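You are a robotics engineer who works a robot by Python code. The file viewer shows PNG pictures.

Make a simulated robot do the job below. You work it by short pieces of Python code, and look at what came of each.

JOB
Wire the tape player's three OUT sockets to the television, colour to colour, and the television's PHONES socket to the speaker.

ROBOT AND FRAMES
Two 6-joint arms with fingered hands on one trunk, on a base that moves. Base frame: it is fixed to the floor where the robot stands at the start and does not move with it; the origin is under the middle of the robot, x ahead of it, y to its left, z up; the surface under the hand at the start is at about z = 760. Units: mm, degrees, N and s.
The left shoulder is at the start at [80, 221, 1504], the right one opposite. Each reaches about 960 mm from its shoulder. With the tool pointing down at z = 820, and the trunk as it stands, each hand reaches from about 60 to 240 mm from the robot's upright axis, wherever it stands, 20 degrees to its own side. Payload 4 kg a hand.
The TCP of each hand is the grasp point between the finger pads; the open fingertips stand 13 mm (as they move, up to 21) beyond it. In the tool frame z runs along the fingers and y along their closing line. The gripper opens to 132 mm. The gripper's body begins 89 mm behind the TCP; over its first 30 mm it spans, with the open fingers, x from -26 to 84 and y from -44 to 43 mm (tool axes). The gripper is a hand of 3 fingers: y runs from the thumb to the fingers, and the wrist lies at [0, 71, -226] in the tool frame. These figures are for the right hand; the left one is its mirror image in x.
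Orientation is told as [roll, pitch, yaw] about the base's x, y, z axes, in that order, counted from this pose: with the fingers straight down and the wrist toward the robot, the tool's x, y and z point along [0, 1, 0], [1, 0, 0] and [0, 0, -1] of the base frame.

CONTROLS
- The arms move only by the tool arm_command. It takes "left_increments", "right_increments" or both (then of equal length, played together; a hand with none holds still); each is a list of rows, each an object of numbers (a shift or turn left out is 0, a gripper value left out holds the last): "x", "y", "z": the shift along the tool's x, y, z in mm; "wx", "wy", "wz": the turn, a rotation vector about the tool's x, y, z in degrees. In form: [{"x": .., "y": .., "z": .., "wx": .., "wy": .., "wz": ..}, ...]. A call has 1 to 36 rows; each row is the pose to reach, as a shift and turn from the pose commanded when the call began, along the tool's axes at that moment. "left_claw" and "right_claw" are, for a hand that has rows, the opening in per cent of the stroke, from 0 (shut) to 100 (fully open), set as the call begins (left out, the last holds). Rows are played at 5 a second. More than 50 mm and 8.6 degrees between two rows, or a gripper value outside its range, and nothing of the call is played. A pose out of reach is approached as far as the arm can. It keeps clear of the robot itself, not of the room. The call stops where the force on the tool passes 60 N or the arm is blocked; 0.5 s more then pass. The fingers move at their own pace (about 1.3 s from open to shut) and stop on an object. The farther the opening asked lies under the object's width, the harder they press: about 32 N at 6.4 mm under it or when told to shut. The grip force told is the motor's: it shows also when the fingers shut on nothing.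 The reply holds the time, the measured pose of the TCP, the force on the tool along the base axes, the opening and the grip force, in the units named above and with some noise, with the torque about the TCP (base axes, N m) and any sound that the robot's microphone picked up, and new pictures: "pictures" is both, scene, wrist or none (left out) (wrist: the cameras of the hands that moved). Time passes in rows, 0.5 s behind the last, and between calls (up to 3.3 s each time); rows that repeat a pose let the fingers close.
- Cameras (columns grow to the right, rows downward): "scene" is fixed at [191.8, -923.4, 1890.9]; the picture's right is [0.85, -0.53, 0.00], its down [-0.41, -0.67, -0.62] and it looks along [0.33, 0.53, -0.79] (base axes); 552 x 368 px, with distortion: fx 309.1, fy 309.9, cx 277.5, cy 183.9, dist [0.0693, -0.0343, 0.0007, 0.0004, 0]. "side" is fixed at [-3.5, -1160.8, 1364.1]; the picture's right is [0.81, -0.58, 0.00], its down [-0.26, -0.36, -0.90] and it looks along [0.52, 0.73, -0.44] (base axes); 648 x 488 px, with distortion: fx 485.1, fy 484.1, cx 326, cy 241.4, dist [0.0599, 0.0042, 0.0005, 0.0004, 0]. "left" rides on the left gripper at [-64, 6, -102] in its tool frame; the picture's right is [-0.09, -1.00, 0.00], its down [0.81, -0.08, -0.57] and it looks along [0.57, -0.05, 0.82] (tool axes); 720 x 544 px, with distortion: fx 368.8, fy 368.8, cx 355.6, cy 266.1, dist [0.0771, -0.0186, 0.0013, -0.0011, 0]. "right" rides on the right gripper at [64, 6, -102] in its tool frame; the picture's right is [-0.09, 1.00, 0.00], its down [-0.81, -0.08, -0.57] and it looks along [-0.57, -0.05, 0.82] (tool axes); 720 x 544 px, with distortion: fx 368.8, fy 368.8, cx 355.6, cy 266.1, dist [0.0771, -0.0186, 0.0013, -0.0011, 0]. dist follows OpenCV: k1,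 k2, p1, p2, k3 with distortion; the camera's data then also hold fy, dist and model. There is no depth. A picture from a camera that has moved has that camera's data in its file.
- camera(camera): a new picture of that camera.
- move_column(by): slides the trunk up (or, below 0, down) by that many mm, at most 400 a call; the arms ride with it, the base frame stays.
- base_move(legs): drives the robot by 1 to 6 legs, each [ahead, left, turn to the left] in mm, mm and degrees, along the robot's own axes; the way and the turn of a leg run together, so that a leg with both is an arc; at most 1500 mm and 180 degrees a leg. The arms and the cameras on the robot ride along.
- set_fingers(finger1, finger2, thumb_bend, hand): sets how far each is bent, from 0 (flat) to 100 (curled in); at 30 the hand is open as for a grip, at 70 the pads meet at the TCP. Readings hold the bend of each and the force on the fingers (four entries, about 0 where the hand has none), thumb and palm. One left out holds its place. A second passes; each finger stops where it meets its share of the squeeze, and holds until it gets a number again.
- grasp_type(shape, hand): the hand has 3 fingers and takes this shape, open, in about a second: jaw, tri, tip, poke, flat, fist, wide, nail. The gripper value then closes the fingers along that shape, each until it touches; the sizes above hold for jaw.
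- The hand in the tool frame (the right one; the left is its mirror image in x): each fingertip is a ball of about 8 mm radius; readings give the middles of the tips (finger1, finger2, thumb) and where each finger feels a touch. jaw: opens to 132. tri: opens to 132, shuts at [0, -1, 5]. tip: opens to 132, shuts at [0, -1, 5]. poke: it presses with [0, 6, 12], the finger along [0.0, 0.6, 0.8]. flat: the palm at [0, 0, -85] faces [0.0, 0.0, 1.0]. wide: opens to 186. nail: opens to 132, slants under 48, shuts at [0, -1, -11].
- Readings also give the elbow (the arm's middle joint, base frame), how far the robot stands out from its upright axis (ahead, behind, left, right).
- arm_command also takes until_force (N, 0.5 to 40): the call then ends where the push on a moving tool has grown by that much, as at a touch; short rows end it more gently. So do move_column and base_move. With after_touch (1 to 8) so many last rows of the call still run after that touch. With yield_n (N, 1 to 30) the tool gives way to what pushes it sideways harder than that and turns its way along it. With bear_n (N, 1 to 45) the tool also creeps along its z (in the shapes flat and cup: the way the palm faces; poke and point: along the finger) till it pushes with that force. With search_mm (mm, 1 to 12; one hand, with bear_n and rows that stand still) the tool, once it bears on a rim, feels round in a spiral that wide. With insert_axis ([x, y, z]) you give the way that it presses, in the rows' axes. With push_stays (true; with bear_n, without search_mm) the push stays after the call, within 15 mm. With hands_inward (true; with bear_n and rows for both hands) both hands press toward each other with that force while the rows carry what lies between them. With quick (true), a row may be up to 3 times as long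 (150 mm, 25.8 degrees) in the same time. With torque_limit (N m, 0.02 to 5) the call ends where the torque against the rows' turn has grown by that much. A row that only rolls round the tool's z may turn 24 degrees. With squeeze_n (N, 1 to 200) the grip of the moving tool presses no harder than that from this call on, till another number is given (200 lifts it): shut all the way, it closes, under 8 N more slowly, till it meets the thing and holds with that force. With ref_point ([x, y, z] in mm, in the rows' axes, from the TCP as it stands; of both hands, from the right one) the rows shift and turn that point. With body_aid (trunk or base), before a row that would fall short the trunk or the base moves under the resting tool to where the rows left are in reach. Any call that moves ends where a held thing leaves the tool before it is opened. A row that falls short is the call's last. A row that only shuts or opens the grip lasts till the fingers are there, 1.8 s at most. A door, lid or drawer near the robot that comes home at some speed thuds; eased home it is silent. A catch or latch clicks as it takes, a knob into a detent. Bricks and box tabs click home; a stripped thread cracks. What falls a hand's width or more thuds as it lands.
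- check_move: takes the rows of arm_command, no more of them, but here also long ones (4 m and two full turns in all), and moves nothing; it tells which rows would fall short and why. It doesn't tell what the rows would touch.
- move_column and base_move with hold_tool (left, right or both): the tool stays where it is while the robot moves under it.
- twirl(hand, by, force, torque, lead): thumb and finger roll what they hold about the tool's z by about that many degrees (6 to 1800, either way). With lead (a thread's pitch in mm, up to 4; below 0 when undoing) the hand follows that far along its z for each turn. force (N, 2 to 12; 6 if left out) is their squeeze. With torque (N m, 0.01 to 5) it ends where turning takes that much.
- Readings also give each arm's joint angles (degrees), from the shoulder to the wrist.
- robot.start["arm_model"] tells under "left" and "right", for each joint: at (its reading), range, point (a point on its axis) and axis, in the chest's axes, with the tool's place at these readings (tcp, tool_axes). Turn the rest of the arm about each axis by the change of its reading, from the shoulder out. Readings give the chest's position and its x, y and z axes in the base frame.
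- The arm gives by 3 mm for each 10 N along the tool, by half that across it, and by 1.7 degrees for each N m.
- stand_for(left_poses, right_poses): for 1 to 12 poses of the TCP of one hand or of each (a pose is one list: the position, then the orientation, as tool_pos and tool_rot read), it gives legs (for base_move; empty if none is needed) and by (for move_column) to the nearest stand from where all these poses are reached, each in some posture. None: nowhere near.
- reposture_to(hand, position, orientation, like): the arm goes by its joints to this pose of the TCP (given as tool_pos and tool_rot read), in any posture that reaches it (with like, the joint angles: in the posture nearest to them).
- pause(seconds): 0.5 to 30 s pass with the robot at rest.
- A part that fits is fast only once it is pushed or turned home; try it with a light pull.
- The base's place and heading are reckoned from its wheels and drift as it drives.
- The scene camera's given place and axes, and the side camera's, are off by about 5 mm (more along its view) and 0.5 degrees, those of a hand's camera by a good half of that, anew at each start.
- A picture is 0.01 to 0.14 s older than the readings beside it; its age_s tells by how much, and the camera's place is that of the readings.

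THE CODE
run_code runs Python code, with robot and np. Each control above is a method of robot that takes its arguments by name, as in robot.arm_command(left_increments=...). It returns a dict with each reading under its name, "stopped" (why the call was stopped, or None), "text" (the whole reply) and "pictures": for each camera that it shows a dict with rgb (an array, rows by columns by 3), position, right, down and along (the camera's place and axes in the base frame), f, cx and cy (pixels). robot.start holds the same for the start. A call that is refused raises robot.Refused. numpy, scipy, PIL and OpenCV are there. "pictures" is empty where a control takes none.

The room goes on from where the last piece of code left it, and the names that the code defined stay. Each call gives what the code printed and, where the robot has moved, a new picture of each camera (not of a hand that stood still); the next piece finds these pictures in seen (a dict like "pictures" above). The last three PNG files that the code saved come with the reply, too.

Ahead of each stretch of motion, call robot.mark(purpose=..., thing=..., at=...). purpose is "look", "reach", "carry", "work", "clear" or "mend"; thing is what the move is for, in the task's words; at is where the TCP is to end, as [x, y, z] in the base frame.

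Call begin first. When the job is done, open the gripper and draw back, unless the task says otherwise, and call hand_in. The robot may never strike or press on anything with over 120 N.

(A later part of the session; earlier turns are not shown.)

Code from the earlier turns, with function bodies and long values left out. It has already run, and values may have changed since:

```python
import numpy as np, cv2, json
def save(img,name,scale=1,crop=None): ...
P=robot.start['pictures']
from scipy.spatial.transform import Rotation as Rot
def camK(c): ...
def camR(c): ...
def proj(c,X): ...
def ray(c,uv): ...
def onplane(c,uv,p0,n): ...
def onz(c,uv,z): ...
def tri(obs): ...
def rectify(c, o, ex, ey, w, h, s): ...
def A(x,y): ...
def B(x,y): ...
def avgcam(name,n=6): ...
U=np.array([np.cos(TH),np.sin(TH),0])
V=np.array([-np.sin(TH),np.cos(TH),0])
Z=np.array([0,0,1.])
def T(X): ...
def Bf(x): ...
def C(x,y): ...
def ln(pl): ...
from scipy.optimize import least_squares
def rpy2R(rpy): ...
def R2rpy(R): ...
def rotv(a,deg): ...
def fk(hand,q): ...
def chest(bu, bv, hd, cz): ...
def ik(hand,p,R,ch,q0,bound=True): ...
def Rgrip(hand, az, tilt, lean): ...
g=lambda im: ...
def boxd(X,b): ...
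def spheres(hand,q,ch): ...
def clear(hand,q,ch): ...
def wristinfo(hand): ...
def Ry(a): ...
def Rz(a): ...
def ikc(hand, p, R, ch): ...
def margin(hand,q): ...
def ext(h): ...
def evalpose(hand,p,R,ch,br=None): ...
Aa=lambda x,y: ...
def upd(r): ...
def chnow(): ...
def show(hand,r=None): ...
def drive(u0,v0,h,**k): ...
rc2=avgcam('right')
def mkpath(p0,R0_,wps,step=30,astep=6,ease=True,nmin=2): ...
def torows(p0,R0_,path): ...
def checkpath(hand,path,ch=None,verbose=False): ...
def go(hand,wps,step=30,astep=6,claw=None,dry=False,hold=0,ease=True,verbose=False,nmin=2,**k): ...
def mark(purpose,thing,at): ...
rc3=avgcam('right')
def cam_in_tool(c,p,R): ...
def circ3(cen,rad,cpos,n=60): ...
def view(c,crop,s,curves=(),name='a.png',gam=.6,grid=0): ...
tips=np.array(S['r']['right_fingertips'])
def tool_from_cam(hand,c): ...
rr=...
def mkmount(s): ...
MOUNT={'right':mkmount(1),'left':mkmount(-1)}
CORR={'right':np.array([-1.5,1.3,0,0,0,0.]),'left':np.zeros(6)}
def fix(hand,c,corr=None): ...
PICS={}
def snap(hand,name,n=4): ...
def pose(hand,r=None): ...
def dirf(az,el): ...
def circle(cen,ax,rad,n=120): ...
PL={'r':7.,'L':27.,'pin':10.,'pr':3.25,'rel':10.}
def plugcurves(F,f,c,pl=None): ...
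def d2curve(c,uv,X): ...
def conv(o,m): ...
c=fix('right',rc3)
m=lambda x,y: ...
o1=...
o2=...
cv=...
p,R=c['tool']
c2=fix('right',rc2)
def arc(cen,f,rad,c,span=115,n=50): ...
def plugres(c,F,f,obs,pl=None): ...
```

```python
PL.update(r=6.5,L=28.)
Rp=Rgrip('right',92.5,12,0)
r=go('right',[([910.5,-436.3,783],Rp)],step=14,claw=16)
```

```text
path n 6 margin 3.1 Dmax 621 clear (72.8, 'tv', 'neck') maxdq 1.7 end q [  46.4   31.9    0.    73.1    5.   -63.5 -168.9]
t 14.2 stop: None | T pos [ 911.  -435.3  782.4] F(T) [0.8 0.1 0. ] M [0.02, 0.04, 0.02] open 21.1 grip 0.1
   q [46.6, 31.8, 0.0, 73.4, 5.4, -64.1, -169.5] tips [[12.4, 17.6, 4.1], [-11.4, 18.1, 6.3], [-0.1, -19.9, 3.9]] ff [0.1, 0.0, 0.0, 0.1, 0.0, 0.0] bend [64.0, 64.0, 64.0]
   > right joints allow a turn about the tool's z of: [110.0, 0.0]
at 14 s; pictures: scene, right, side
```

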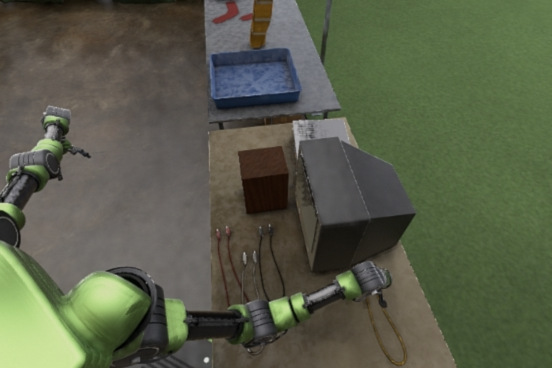

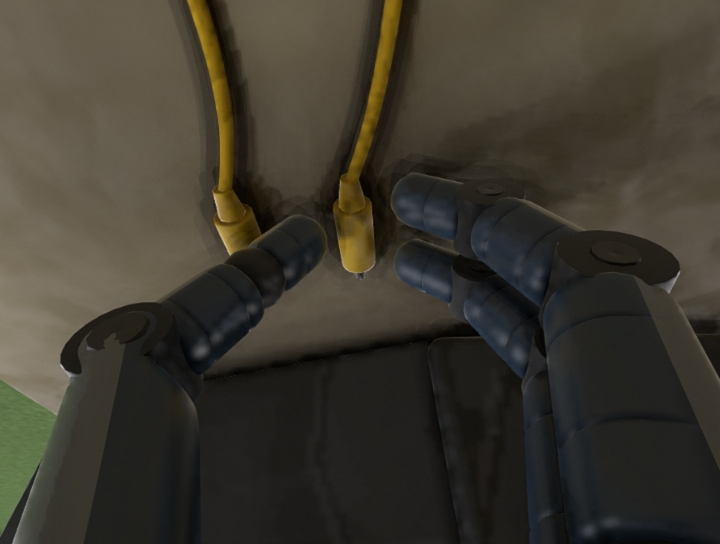

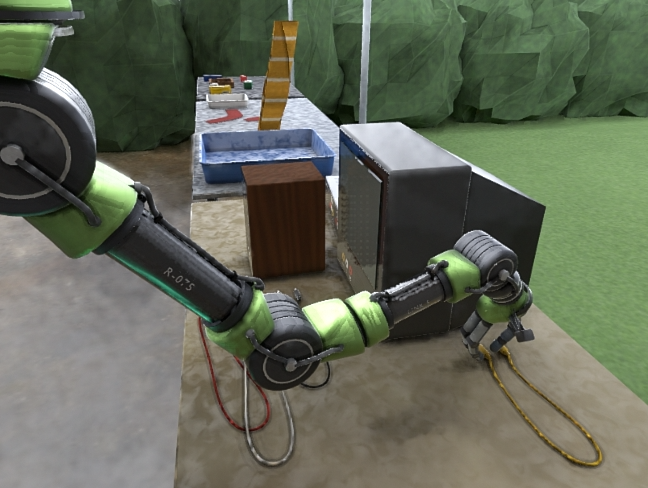

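```python
c=snap('right','y_pre2'); p,R=c['tool']; print(T(p),R2rpy(R))
m=view(c,(200,150,450,310),5,plugcurves(Bf([909.9,-416.1,770]),dirf(92.7,0),c)+plugcurves(Bf([950.2,-414.2,770]),dirf(92.5,0),c))
view(c,(200,150,450,310),5,name='b.png')
```

```text
[ 911.1 -435.7  782.7] [-12.   -0.1 159.8]
at 14 s; pictures: a.png, b.png
```

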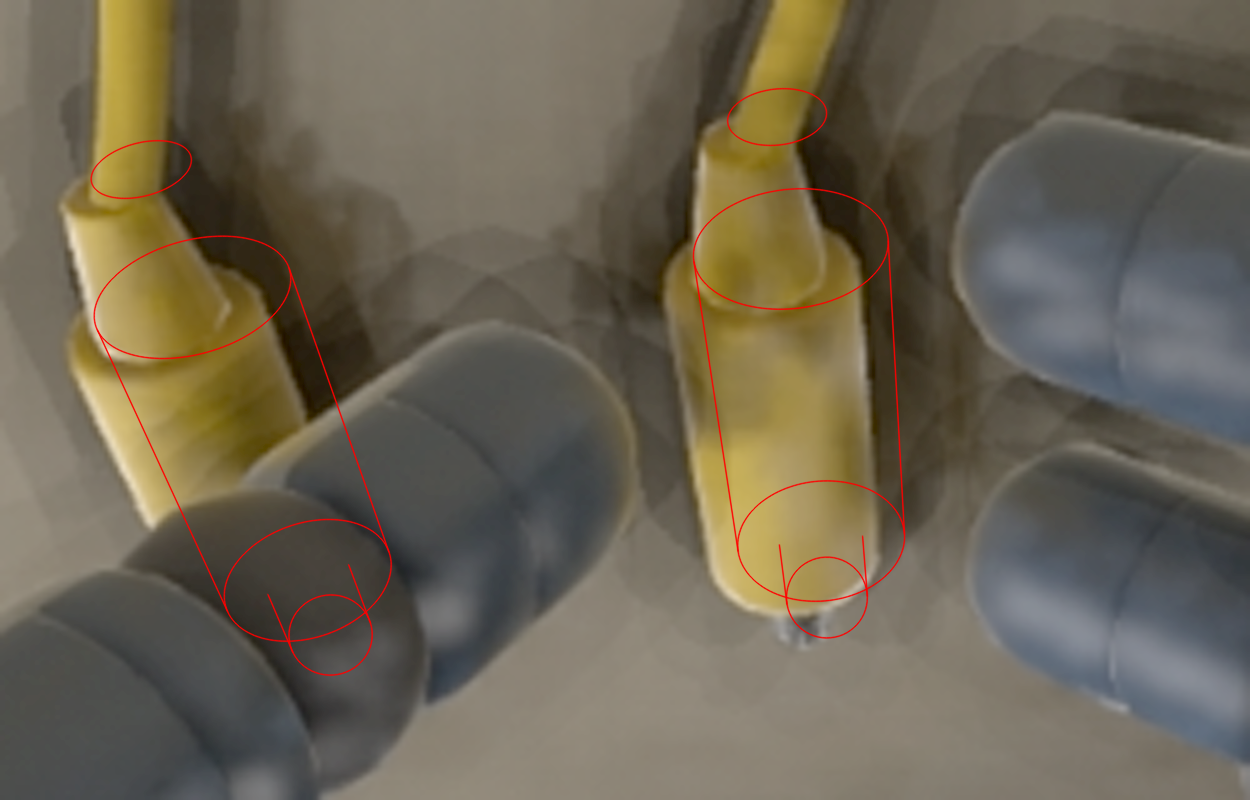

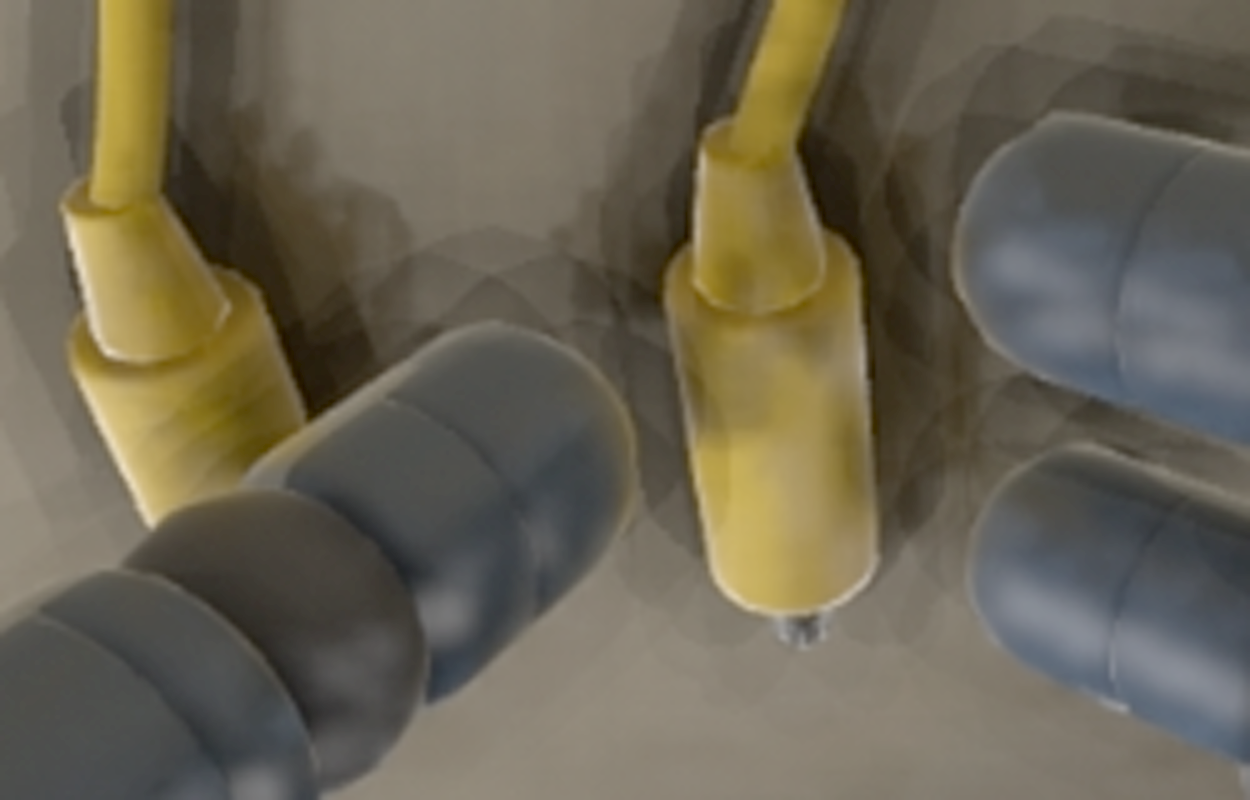

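```python
o1b=conv({'S':[(667,310),(686,430),(708,565),(862,280),(870,410),(878,545)],'F':[(720,588),(750,609),(790,614),(835,605),(868,580)],'B':[(690,305),(725,318),(770,319),(820,303),(850,278)],'T':[(803,650)]},m)
o2b=conv({'S':[(72,365),(110,445),(150,525),(266,305),(286,365),(304,415)],'B':[(90,372),(130,376),(180,366),(230,338)]},m)
for zc in (764,767,770):
    for o,x0 in ((o1b,[911,-413,92]),):
        s=least_squares(lambda x:plugres(c,Bf([x[0],x[1],zc]),dirf(x[2],0),o,dict(PL,r=x[3],L=x[4],pin=x[5])),x0+[7,27,10]); print(zc,np.round(s.x,2).tolist(),np.abs(s.fun).max().round(2))
    s=least_squares(lambda x:plugres(c,Bf([x[0],x[1],zc]),dirf(92.5,0),o2b,dict(PL,r=x[2],L=28)),[951,-411,6.5]); print('  y2',np.round(s.x,2).tolist())
```

```text
764 [912.16, -408.62, 92.31, 7.1, 30.33, 10.89] 0.22
  y2 [955.4, -408.25, 6.98]
767 [912.12, -411.74, 92.31, 6.9, 29.47, 10.53] 0.22
  y2 [954.11, -410.59, 6.78]
770 [912.09, -414.86, 92.31, 6.7, 28.62, 10.17] 0.22
  y2 [952.82, -412.92, 6.58]
at 14 s; pictures: none, as the robot has not moved
```

```python
CORR['right']=np.array([-1.5,1.0,4.,0,0,0])
r=go('right',[([911.8,-435.0,771],Rp)],step=2,ease=False,until_force=2.5)
c=snap('right','y_touch'); p,R=c['tool']; print(T(p),R2rpy(R))
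tips=np.array(r['right_fingertips'])
m=view(c,(200,150,450,310),5,[(circ3(p+R@t,8,c['position']),(0,255,0)) for t in tips])
```

```text
path n 6 margin 2.8 Dmax 628 clear (71.5, 'tv', 'neck') maxdq 1.0 end q [  46.3   31.9    0.    71.1    5.   -61.5 -168.9]
t 15.7 stop: stopped in row 5 (right hand): the force on the tool changed by as much as was asked; the commanded pose now lies on the row's line, as far along as the tool got | T pos [ 913.  -434.3  776.6] F(T) [-1.   0.   0.4] M [0.02, 0.01, 0.05] open 21.0 grip 0.0
   q [46.6, 31.9, 0.0, 72.6, 5.5, -63.4, -169.6] tips [[12.4, 17.6, 4.1], [-11.4, 18.1, 6.3], [-0.1, -19.9, 3.9]] ff [0.0, 0.0, 0.1, 0.0, 0.1, 0.0] bend [64.0, 64.0, 64.0]
   > right joints allow a turn about the tool's z of: [110.0, 0.0]
   > stopped in row 5 (right hand): the force on the tool changed by as much as was asked; the commanded pose now lies on the row's line, as far along as the tool got
[ 912.3 -434.7  777.5] [-12.   -0.3 159.8]
at 16 s; pictures: scene, right, side, a.png
```

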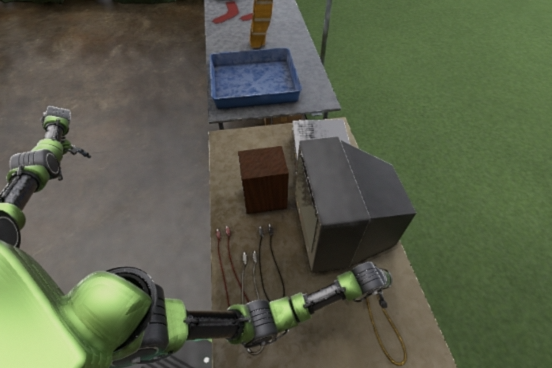

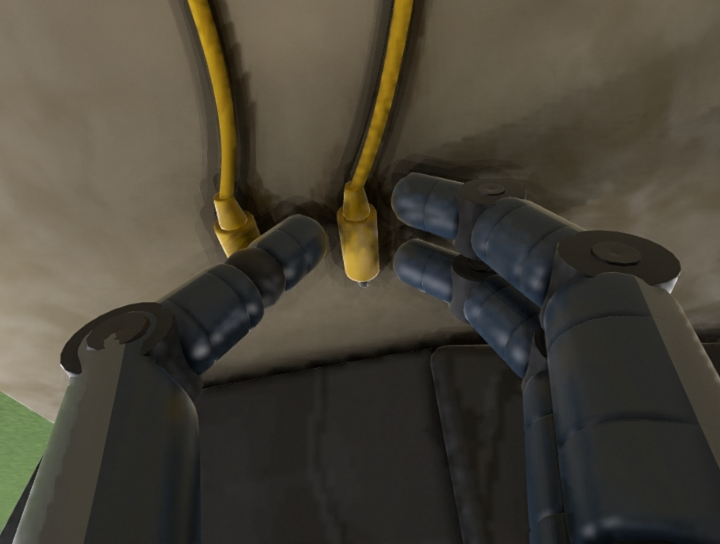

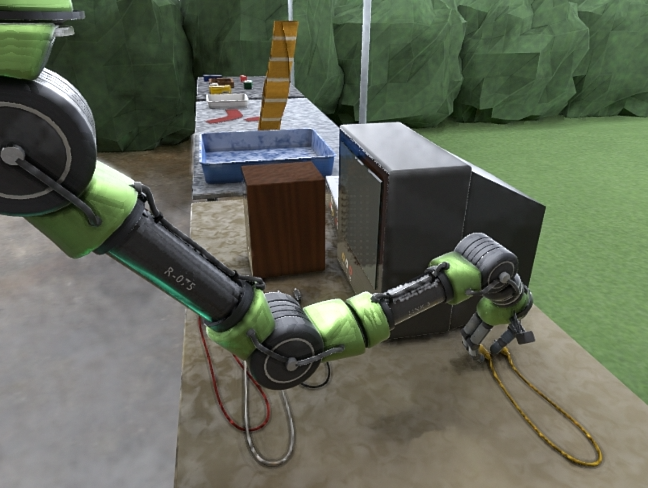

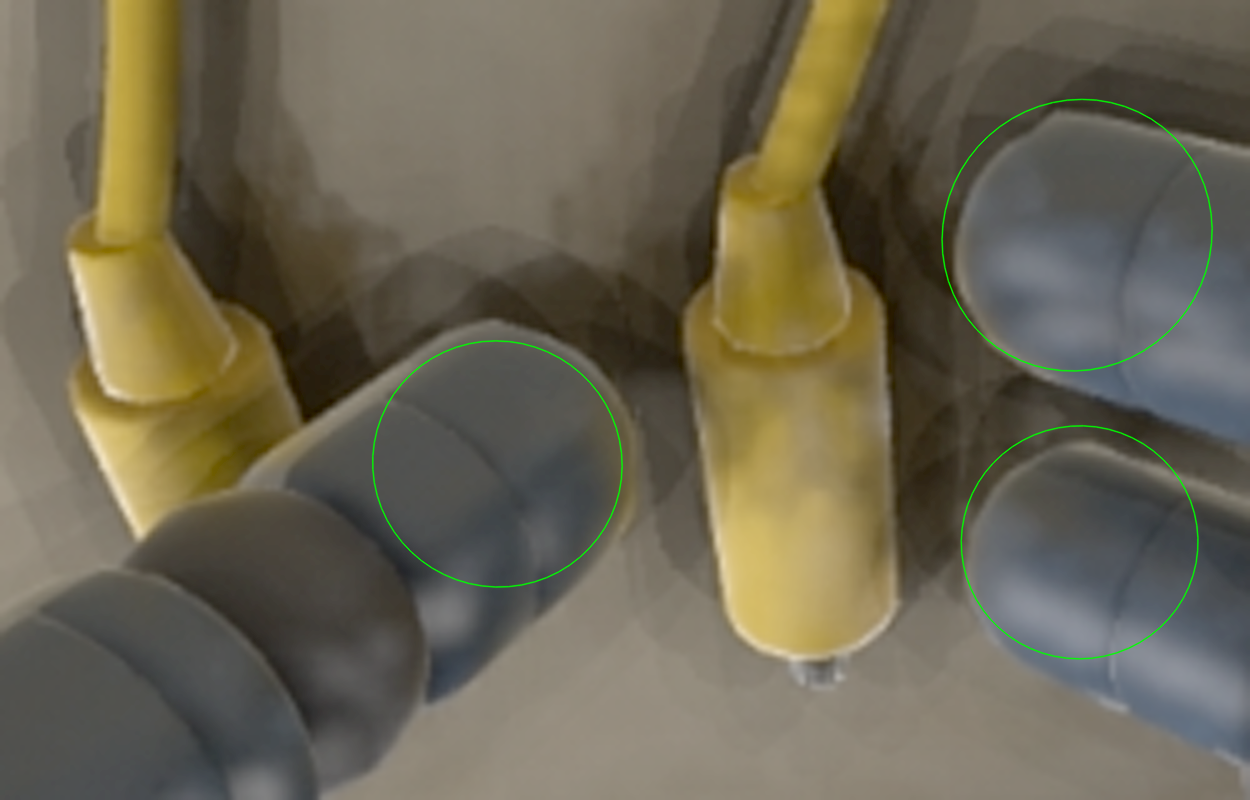

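```python
o1c=conv({'S':[(685,345),(705,480),(728,610),(886,310),(892,450),(898,590)],'F':[(740,632),(770,652),(810,657),(855,646),(888,622)],'B':[(705,348),(745,364),(790,365),(840,348),(872,318)],'T':[(822,690)]},m)
o2c=conv({'S':[(75,405),(110,475),(140,535),(270,335),(286,380),(300,420)],'B':[(95,412),(130,418),(185,407),(235,380)]},m)
def intool(c,X): p,R=c['tool']; return R.T@(X-p)
def f_(x):
    return np.r_[plugres(c,Bf([x[0],x[1],x[2]]),dirf(x[3],0),o1c,dict(PL,r=x[4],L=28)),plugres(c,Bf([x[0]+40.5,x[1]+2,x[2]]),dirf(x[3],0),o2c,dict(PL,r=x[4],L=28))]
s=least_squares(f_,[912,-412,767,92,6.5]); print(np.round(s.x,2),np.abs(s.fun).max(), intool(c,Bf(s.x[:3])))
for zc in (765,767,769,771):
    s=least_squares(lambda x:plugres(c,Bf([x[0],x[1],zc]),dirf(x[2],0),o1c,dict(PL,r=x[3],L=x[4],pin=x[5])),[912,-412,92,7,27,10]); print(zc,np.round(s.x,2).tolist(),np.abs(s.fun).max().round(2))
print([T(p+R@t) for t in tips]); print(r['text'])
```

```text
[ 912.  -412.   766.8   92.5    6.6] 0.5335645857187801 [-20.   -0.8  15.2]
765 [911.99, -409.92, 92.55, 6.74, 28.73, 10.21] 0.47
767 [912.0, -412.09, 92.55, 6.6, 28.13, 9.96] 0.47
769 [912.01, -414.26, 92.55, 6.46, 27.54, 9.71] 0.47
771 [912.01, -416.43, 92.55, 6.33, 26.95, 9.46] 0.47
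[array([ 895.3, -446.8,  771. ]), array([ 893.6, -423.1,  773.7]), array([ 932.1, -432.8,  773.6])]
clock: 15.7
left_tool_pos: [-86.6, 354.8, 829.1]
left_tool_rot: [0.0, 0.1, 33.2]
left_force: [0.5, 0.2, 0.9]
left_moment: [-0.02, -0.01, -0.01]
left_opening: 131.8
left_finger_force: 0.0
left_shape: jaw
left_bend: [30.0, 30.0, 30.0]
left_finger forces: [0.0, 0.0, 0.1, 0.1, 0.0, 0.1]
left_fingertips: [[-11.9, 74.0, 5.7], [12.0, 74.6, 4.8], [0.2, -74.6, 3.5]]
left_joint angles: [41.7, 63.9, 0.0, 22.0, -28.2, -115.1, -47.1]
left_elbow: [-120.1, 65.7, 1119.1]
right_tool_pos: [670.7, -756.5, 776.6]
right_tool_rot: [-12.0, -0.1, 160.0]
right_force: [-0.9, 0.4, 0.4]
right_moment: [0.02, 0.0, 0.05]
right_opening: 21.0
right_finger_force: 0.0
right_shape: jaw
right_bend: [64.0, 64.0, 64.0]
right_finger forces: [0.0, 0.0, 0.1, 0.0, 0.1, 0.0]
right_fingertips: [[12.4, 17.6, 4.1], [-11.4, 18.1, 6.3], [-0.1, -19.9, 3.9]]
right_joint angles: [46.6, 31.9, 0.0, 72.6, 5.5, -63.4, -169.6]
right_elbow: [252.8, -696.6, 949.7]
right joints allow a turn about the tool's z of: [110.0, 0.0]
trunk travel left (down, up): [-502.0, 338.0]
robot x, y, heading: [-155.3, -502.4, 33.2]
stands out: [667.0, 290.0, 738.0, 734.0]
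chest position: [-153.8, -501.1, 1249.1]
chest axes: [[0.8374, 0.5465, -0.003], [-0.5465, 0.8374, -0.0001], [0.0025, 0.0017, 1.0]]
stopped in row 5 (right hand): the force on the tool changed by as much as was asked; the commanded pose now lies on the row's line, as far along as the tool got
at 16 s; pictures: none, as the robot has not moved
```

```python
def rel(hand,dT,n=2,hold=0,claw=None,**k):
    p0,R=pose(hand); path=[(p0+Bf(dT)*(i+1)/n,R) for i in range(n)]; path+=[path[-1]]*hold
    kw={hand+'_increments':torows(p0,R,path)}
    if claw is not None: kw[hand+'_claw']=claw
    r=upd(robot.arm_command(**kw,**k)); show(hand); return r
r=rel('right',[0,1.5,0],n=1,hold=3,bear_n=3)
r=rel('right',[0,0,0],n=1,hold=3,claw=0,squeeze_n=15,bear_n=3)
c=snap('right','y_grip'); p,R=c['tool']; print(T(p),R2rpy(R))
tips=np.array(r['right_fingertips'])
m=view(c,(240,150,450,310),6,[(circ3(p+R@t,8,c['position']),(0,255,0)) for t in tips])
```

```text
t 16.7 stop: None | T pos [ 912.3 -432.5  778.1] F(T) [-0.2 -1.4  3.5] M [-0.1, 0.09, 0.01] open 21.1 grip 0.1
   q [46.4, 32.0, 0.0, 72.3, 5.3, -63.2, -169.5] tips [[12.4, 17.6, 4.1], [-11.4, 18.1, 6.3], [-0.1, -19.9, 3.9]] ff [3.4, 0.0, 0.1, 0.0, 0.1, 0.1] bend [64.0, 64.0, 64.0]
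   > left_mean force: [-0.03, -0.13, -0.35]
   > right_mean force: [-0.49, -0.1, 2.9]
   > right_touch: [[16.8, 16.7, 14.0], -, -]
   > right joints allow a turn about the tool's z of: [110.0, 0.0]
t 18.5 stop: None | T pos [ 912.6 -432.2  778.6] F(T) [0.3 0.1 3.5] M [-0.02, 0.04, 0.02] open 3.7 grip 5.7
   q [46.4, 31.7, 0.0, 72.7, 5.2, -62.9, -169.0] tips [[11.3, 11.9, 5.4], [-12.1, 10.1, 5.1], [-0.4, -9.8, 4.0]] ff [3.3, 2.9, 0.0, 0.0, 6.1, 0.0] bend [68.0, 69.0, 69.0]
   > left_mean force: [0.05, 0.22, -0.13]
   > right_mean force: [0.27, 0.38, 3.24]
   > right_touch: [[8.0, 6.8, 8.4], [-10.8, 5.5, 8.7], [1.1, -5.6, 7.7]]
   > right joints allow a turn about the tool's z of: [110.0, 0.0]
[ 911.  -432.5  777.6] [-12.    0.1 159.6]
at 19 s; pictures: scene, right, side, a.png
```

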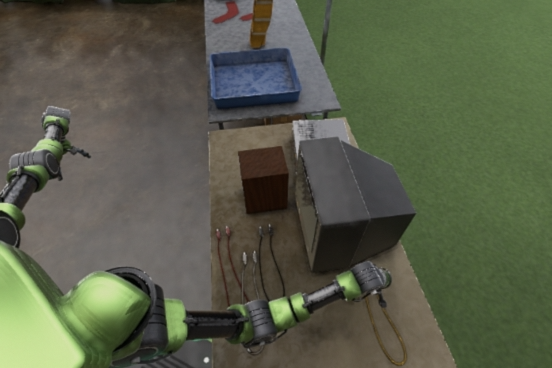

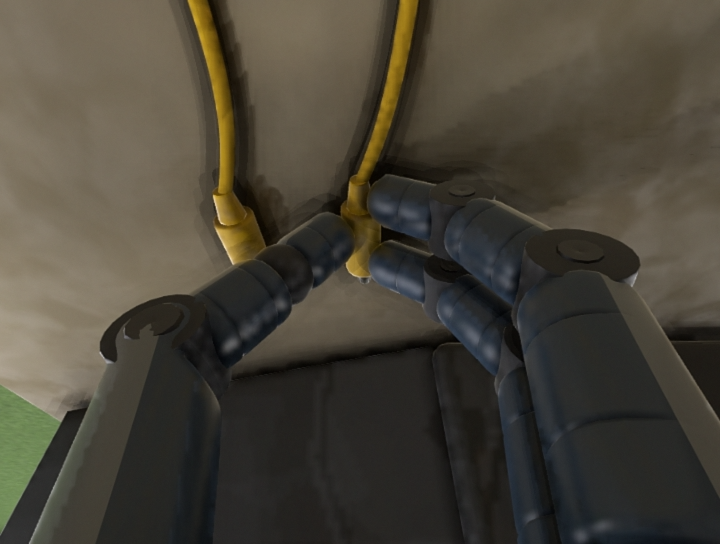

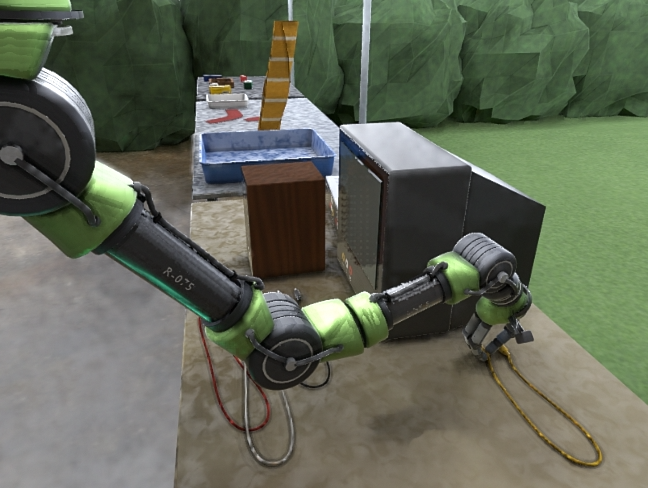

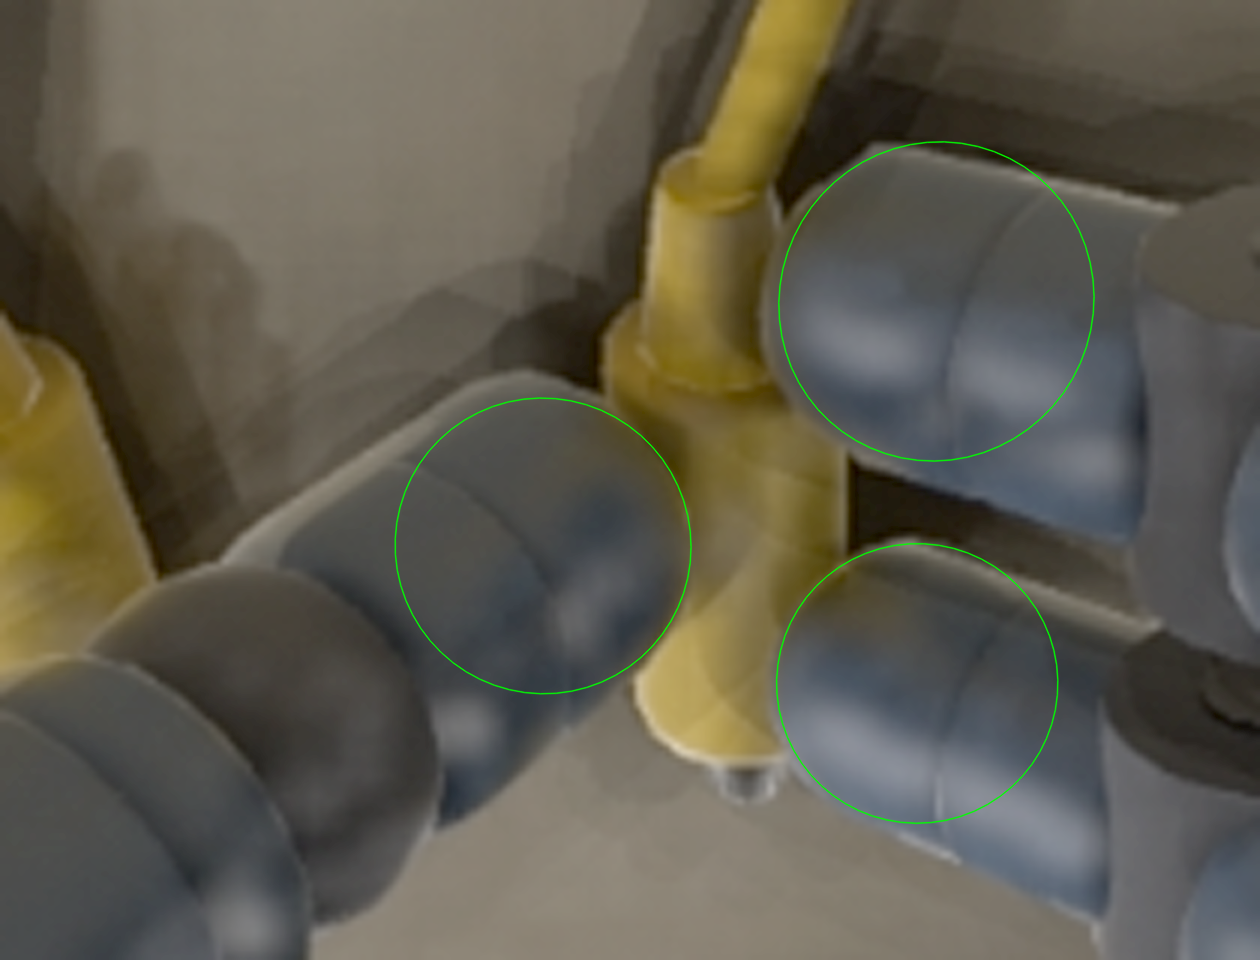

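```python
mark('mend','yellow lead, first plug',[912,-433,790])
r=rel('right',[0,0,0],n=1,claw=16)
r=rel('right',[0,-3,28],n=2)
r=upd(robot.grasp_type(shape='nail',hand='right')); show('right')
r=rel('right',[0,0,0],n=1,claw=16)
c=snap('right','nail'); p,R=c['tool']; print(T(p),R2rpy(R))
tips=np.array(r['right_fingertips'])
def toolview(c,x,name,s=7):
    p,R=c['tool']; im=g(rectify(c,p+R@np.array([x,-80,-70]),R[:,1],R[:,2],160,100,s))
    for y in range(-80,81,10): cv2.line(im,((y+80)*s,0),((y+80)*s,100*s),(255,255,0),1); cv2.putText(im,str(y),((y+80)*s,12),0,.4,(255,0,0))
    for z in range(-70,31,10): cv2.line(im,(0,(z+70)*s),(160*s,(z+70)*s),(255,255,0),1); cv2.putText(im,str(z),(2,(z+70)*s),0,.4,(255,0,0))
    save(im,name)
toolview(c,12,'a.png'); toolview(fix('right',PICS['y_touch']),12,'b.png')
view(c,(200,150,520,370),4,[(circ3(p+R@t,8,c['position']),(0,255,0)) for t in tips],'c.png')
```

```text
t 19.8 stop: None | T pos [ 912.7 -432.4  777.8] F(T) [ 1.5 -1.   3. ] M [-0.04, 0.06, 0.01] open 22.9 grip 0.1
   q [46.4, 31.7, 0.0, 72.6, 5.1, -62.9, -169.1] tips [[12.0, 21.6, 4.0], [-12.7, 18.9, 4.2], [-0.4, -19.5, 4.9]] ff [2.7, 0.1, 0.0, 0.0, 0.0, 0.0] bend [62.0, 64.0, 64.0]
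   > left_mean force: [0.02, 0.22, 0.1]
   > right_mean force: [0.23, 0.05, 3.07]
   > right_touch: [[15.7, 20.1, 14.7], -, -]
   > right joints allow a turn about the tool's z of: [110.0, 0.0]
t 20.6 stop: None | T pos [ 912.6 -436.8  804.4] F(T) [-0.2  0.8 -0.4] M [-0.02, 0.02, 0.02] open 19.1 grip 0.0
   q [46.8, 32.3, 0.0, 76.3, 5.3, -67.2, -169.1] tips [[12.6, 18.9, 5.8], [-12.7, 18.9, 4.2], [0.1, -18.4, 4.9]] ff [0.1, 0.0, 0.1, 0.0, 0.0, 0.0] bend [63.0, 64.0, 64.0]
   > right joints allow a turn about the tool's z of: [120.0, 0.0]
t 21.5 stop: None | T pos [ 912.7 -436.8  804.5] F(T) [ 0.3  0.  -0.2] M [0.01, -0.04, 0.01] open 132.0 grip 0.0
   q [46.8, 32.4, 0.0, 76.3, 5.3, -67.2, -169.1] tips [[12.0, 72.0, 5.9], [-11.5, 71.6, 6.5], [-0.1, -74.6, 5.5]] ff [0.0, 0.0, 0.1, 0.0, 0.0, 0.1] bend [31.0, 31.0, 29.0]
t 24.2 stop: None | T pos [ 912.7 -436.8  804.4] F(T) [0.6 0.1 0. ] M [-0.0, 0.03, 0.03] open 20.4 grip 0.0
   q [46.8, 32.3, 0.0, 76.3, 5.3, -67.2, -169.1] tips [[12.7, 18.1, -11.6], [-12.3, 18.1, -11.3], [0.2, -19.3, -12.2]] ff [0.0, 0.0, 0.0, 0.0, 0.0, 0.1] bend [70.0, 70.0, 48.0]
   > left_mean force: [-0.1, -0.12, 0.05]
   > right_mean force: [0.25, 0.02, 0.01]
   > right joints allow a turn about the tool's z of: [120.0, 0.0]
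[ 911.9 -437.6  806.2] [-12.1   0.1 159.6]
at 24 s; pictures: scene, right, side, a.png, b.png, c.png
```

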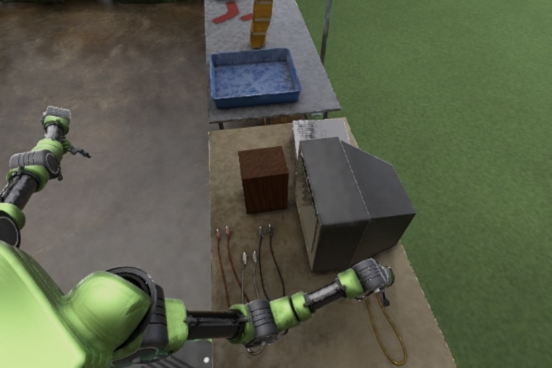

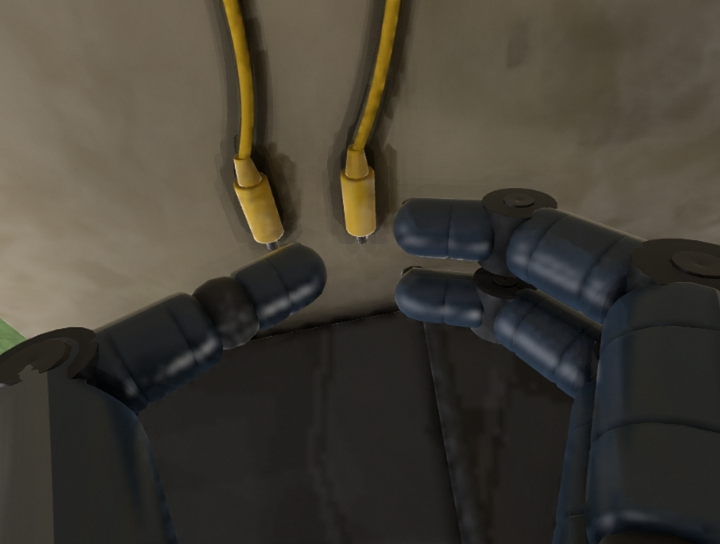

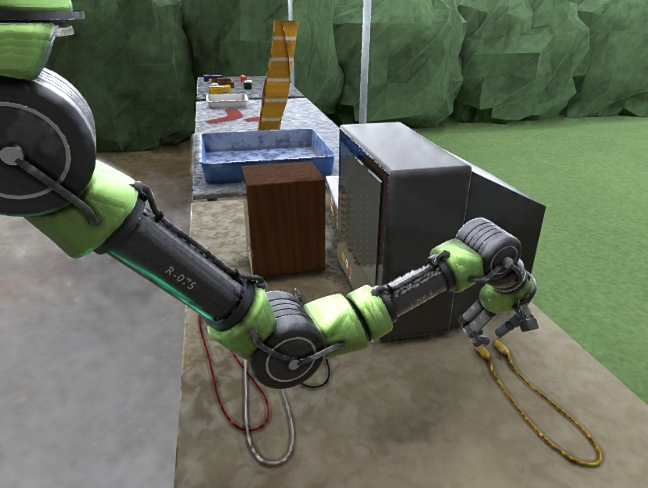

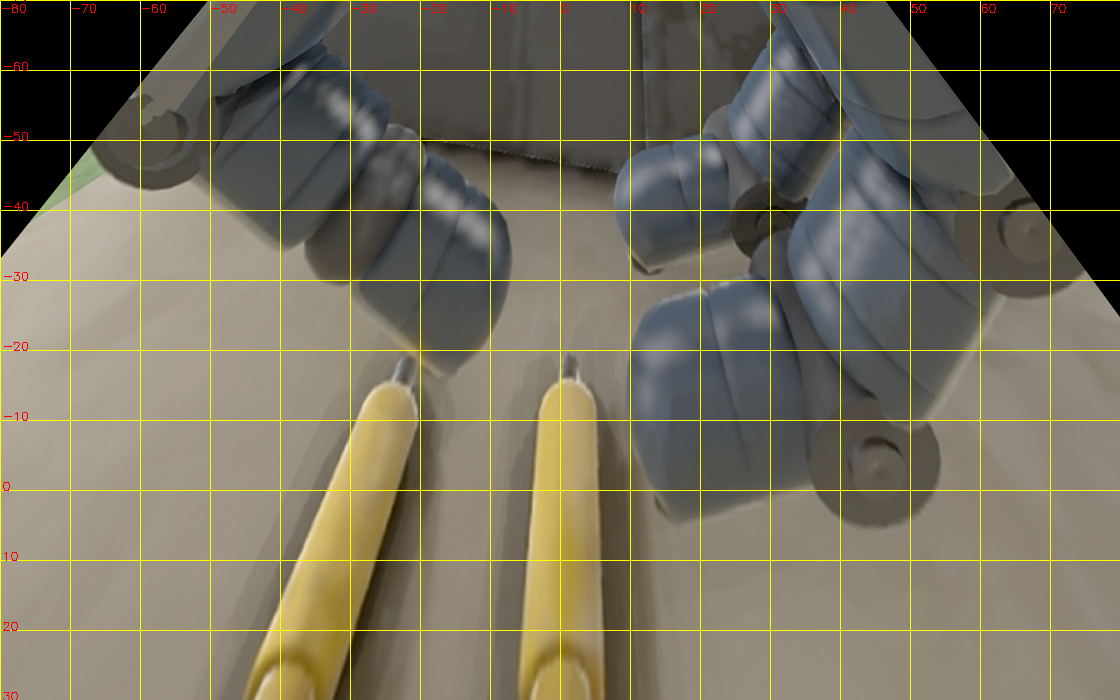

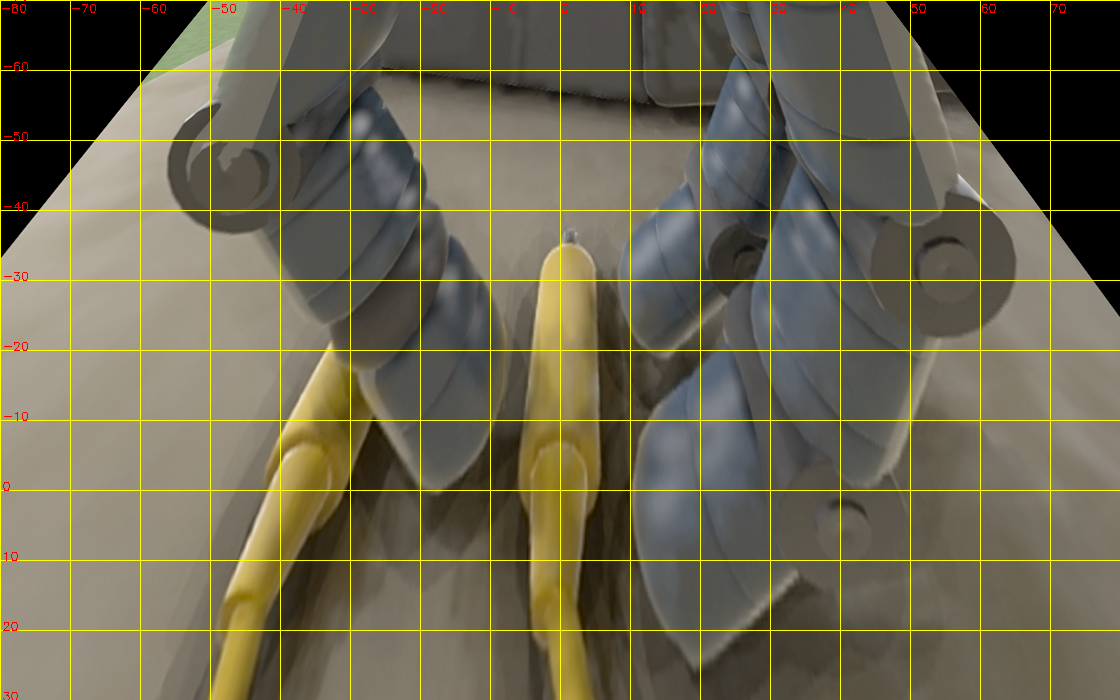

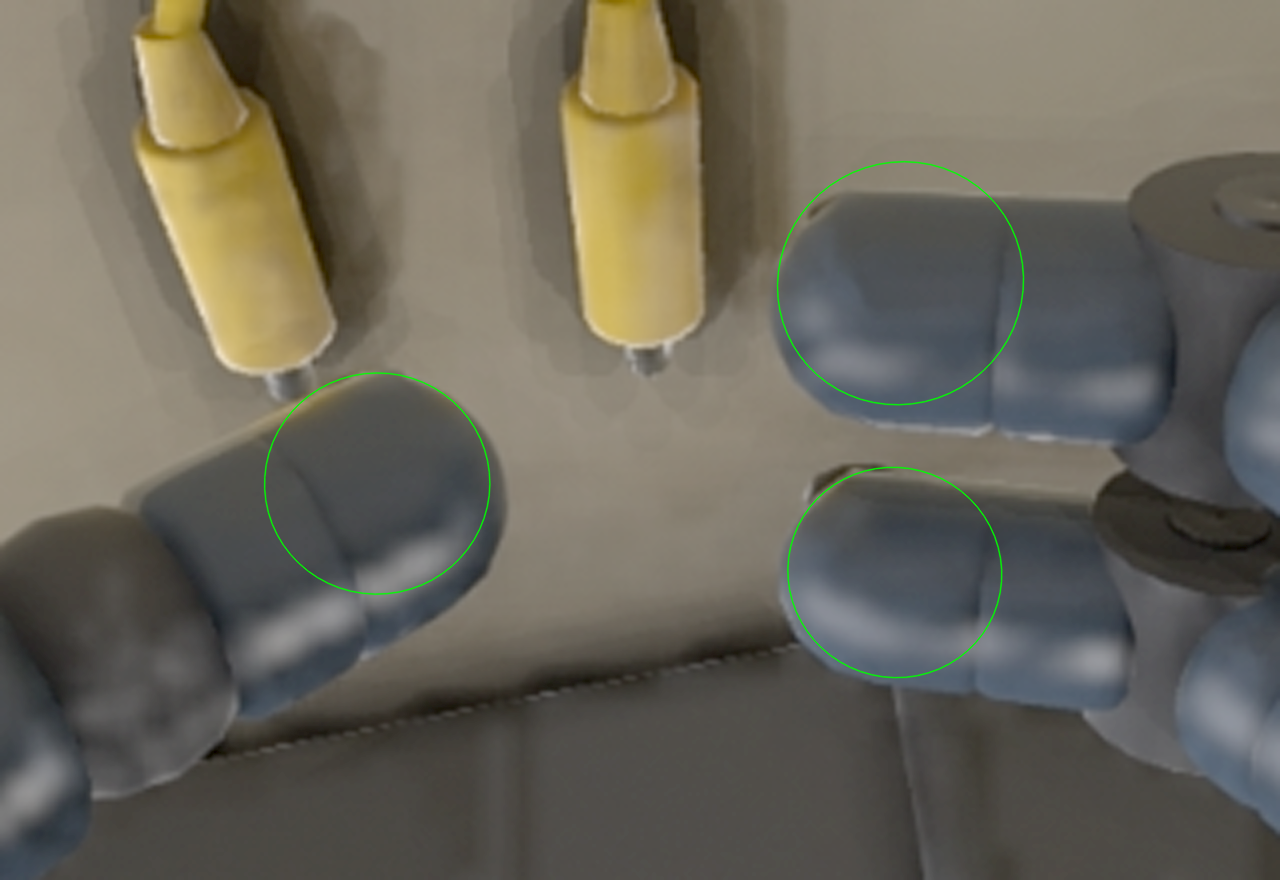

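```python
PL.update(r=6.6,L=28.)
def fitplug(c,o,x0,z=766.8,free=False,el=0):
    if free:
        s=least_squares(lambda x:plugres(c,Bf(x[:3]),dirf(x[3],x[4]),o),list(x0[:2])+[z,x0[2],el]); F,az,el=s.x[:3],s.x[3],s.x[4]
    else:
        s=least_squares(lambda x:plugres(c,Bf([x[0],x[1],z]),dirf(x[2],0),o),x0); F,az,el=np.array([s.x[0],s.x[1],z]),s.x[2],0
    print('plug F',F,'az %.1f el %.1f'%(az,el),'maxres %.2f'%np.abs(s.fun).max()); return F,az,el
m=lambda x,y:(200+(x+.5)/4-.5,150+(y+.5)/4-.5)
o=conv({'S':[(563,110),(573,210),(584,315),(698,95),(701,200),(704,305)],'F':[(595,333),(620,346),(650,345),(680,337),(698,320)],'B':[(575,108),(600,120),(635,122),(670,112),(692,92)]},m)
F,az,_=fitplug(c,o,[912,-412,90]); fitplug(c,o,[912,-412,90],free=True)
def grasp_pose(hand,F,az,tilt=10,lean=0,s=9.,h=0.):
    # F: plug front (table coords). s: front fingertip centre behind the plug's front. h: nails above the table
    R=Rgrip(hand,az,tilt,lean); sx=1 if hand=='right' else -1
    f=dirf(az,0); l=np.cross(Z,f)
    front=R@np.array([-sx*12,14,-11.5]); mid=R@np.array([0,-0.6,-8]); low=min((R@np.array(a))[2] for a in ([sx*16.8,14,-3],[sx*4.8,-14,-2.5]))*1.0
    p=Bf([F[0],F[1],0])-f*(s+front@f)-l*(mid@l); p[2]=760.3-low+h
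    return T(p),R
pg,Rg=grasp_pose('right',F,az,10,-4); print(pg,T(Rg.T))
mark('reach','yellow lead, first plug',pg)
r=go('right',[(pg+[0,0,7],Rg)],step=12)
```

```text
plug F [ 911.7 -410.8  766.8] az 90.8 el 0.0 maxres 0.77
plug F [ 911.7 -410.8  767.1] az 90.8 el 0.9 maxres 0.43
[ 911.9 -429.6  761.2] [[ 0.  -1.  -0.2]
 [-1.  -0.  -0.1]
 [ 0.1  0.2 -1. ]]
path n 6 margin 3.6 Dmax 619 clear (61.5, 'tv', 'neck') maxdq 1.8 end q [  44.3   29.5    0.    73.9   -0.1  -58.1 -165.6]
t 25.9 stop: None | T pos [ 912.6 -427.7  766.1] F(T) [-0.   0.3 -0.8] M [-0.02, -0.03, 0.0] open 20.4 grip 0.1
   q [44.6, 29.2, 0.0, 74.5, 0.3, -58.9, -165.9] tips [[11.8, 17.5, -9.6], [-12.1, 18.3, -10.2], [-0.5, -20.1, -11.0]] ff [0.0, 0.0, 0.0, 0.1, 0.0, 0.1] bend [69.0, 69.0, 48.0]
   > right joints allow a turn about the tool's z of: [120.0, 0.0]
at 26 s; pictures: scene, right, side
```

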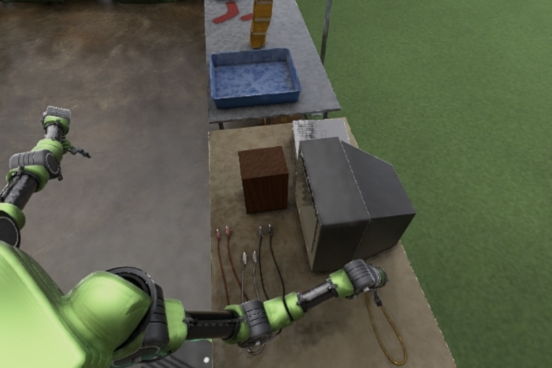

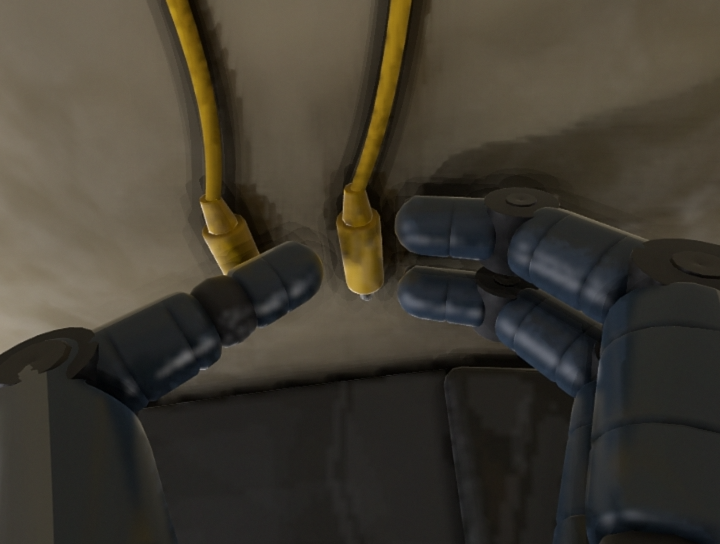

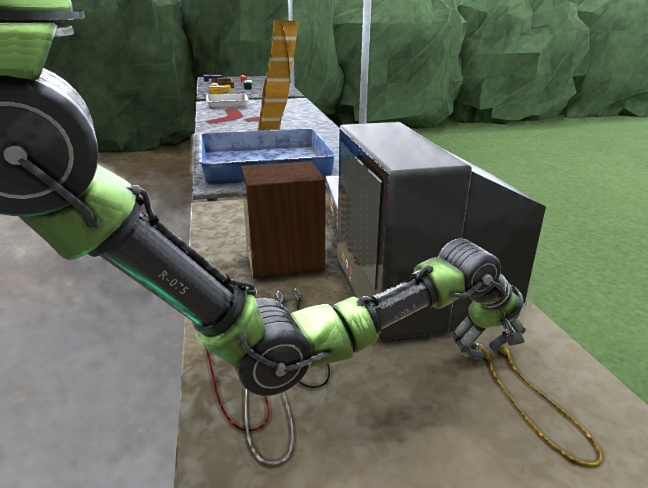

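```python
c=snap('right','nail2'); p,R=c['tool']; print(T(p),R2rpy(R))
m=view(c,(280,170,460,330),6,plugcurves(Bf(F),dirf(az,0),c))
```

```text
[ 912.5 -429.   767.2] [-10.1   3.7 157.7]
at 26 s; pictures: a.png
```

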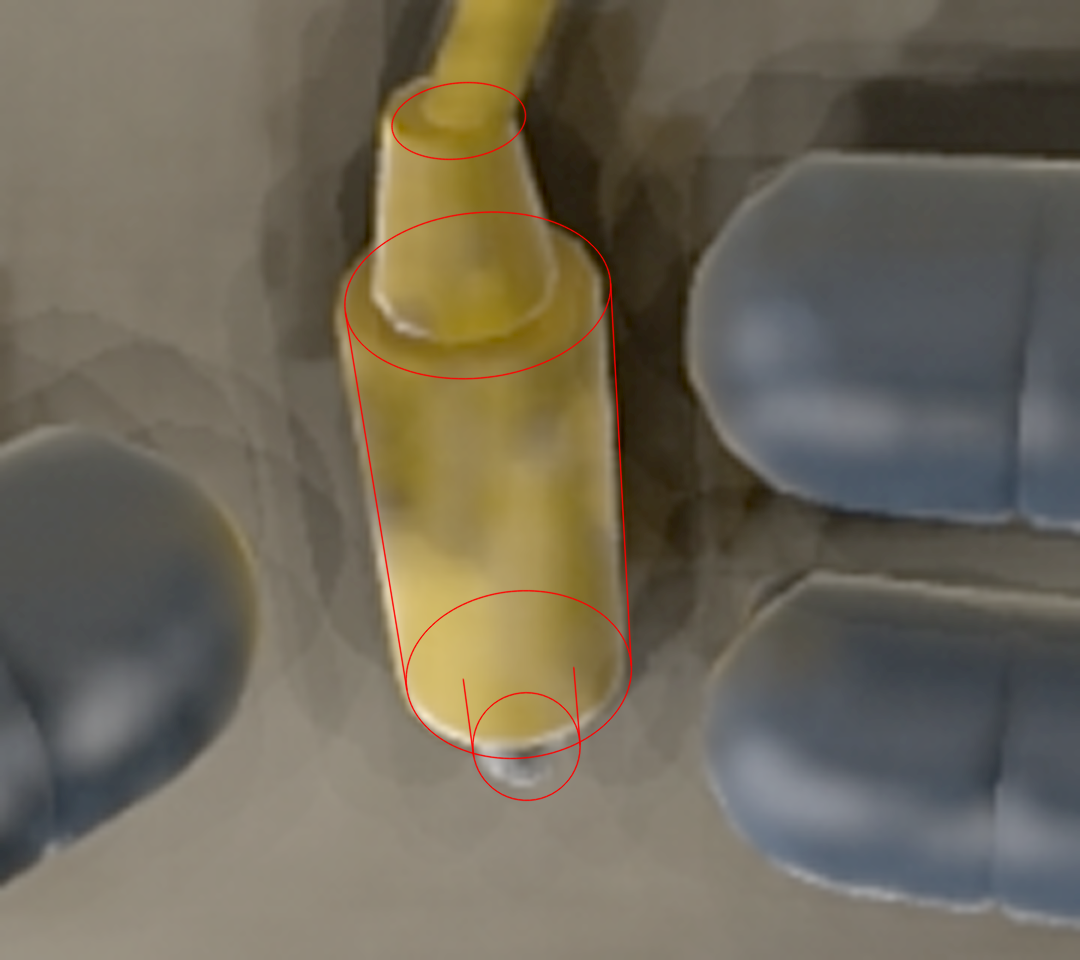

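```python
F=np.array([912.0,-411.0,766.8])
pg,Rg=grasp_pose('right',F,90.8,10,3); print(pg)
r=go('right',[(pg+[0,0,2],Rg)],step=3,astep=3,ease=False)
r=rel('right',[0,0,0],n=1,hold=2,bear_n=3)
r=rel('right',[0,0,0],n=1,hold=3,claw=0,squeeze_n=12,bear_n=3)
c=snap('right','y_grip2'); p,R=c['tool']; print(T(p),R2rpy(R))
tips=np.array(r['right_fingertips'])
m=view(c,(280,170,460,330),6,plugcurves(Bf(F),dirf(az,0),c))
```

```text
[ 911.3 -429.8  759.5]
path n 3 margin 6.2 Dmax 641 clear (61.2, 'tv', 'neck') maxdq 3.3 end q [  44.8   34.1    0.    66.5    1.4  -62.2 -165.8]
t 27.0 stop: None | T pos [ 911.8 -428.8  760.4] F(T) [ 0.  -1.1  0.4] M [0.04, -0.03, -0.02] open 20.4 grip 0.1
   q [45.0, 33.2, 0.0, 68.3, 1.4, -63.0, -166.0] tips [[11.8, 17.5, -9.6], [-12.1, 18.3, -10.2], [-0.5, -20.1, -11.0]] ff [0.1, 0.0, 0.1, 0.0, 0.0, 0.0] bend [69.0, 69.0, 48.0]
   > right joints allow a turn about the tool's z of: [90.0, 0.0]
t 28.0 stop: None | T pos [ 911.  -428.7  759.4] F(T) [-0.9 -0.6  3.5] M [-0.04, -0.06, 0.01] open 20.6 grip 0.1
   q [45.0, 33.4, 0.0, 67.7, 1.3, -62.5, -165.9] tips [[11.8, 17.8, -10.7], [-12.1, 18.3, -10.2], [0.5, -19.5, -13.3]] ff [0.6, 0.0, 0.1, 0.0, 2.8, 0.0] bend [69.0, 69.0, 48.0]
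   > left_mean force: [-0.01, 0.1, -0.13]
   > right_mean force: [-0.1, 0.0, 1.69]
   > right_touch: [[15.4, 13.0, -3.0], -, [4.4, -17.0, -2.4]]
   > right joints allow a turn about the tool's z of: [90.0, 0.0]
t 29.5 stop: None | T pos [ 909.6 -426.6  757.8] F(T) [-0.2 -0.5  2.6] M [-0.02, 0.02, -0.01] open 8.2 grip 8.2
   q [45.0, 33.3, 0.0, 67.7, 1.4, -62.6, -165.9] tips [[12.2, 10.9, -10.6], [-12.6, 11.5, -10.8], [-0.1, -12.7, -13.9]] ff [4.3, 3.1, 0.0, 0.0, 7.2, 0.1] bend [73.0, 73.0, 55.0]
   > left_mean force: [-0.05, 0.21, -0.07]
   > right_mean force: [0.4, -0.52, 3.16]
   > right_touch: [[10.0, 5.7, -9.4], [-10.9, 5.4, -8.0], [0.6, -5.5, -11.8]]
   > right joints allow a turn about the tool's z of: [90.0, 0.0]
[ 910.7 -427.9  759.8] [ -9.8  -2.6 157.7]
at 29 s; pictures: scene, right, side, a.png
```

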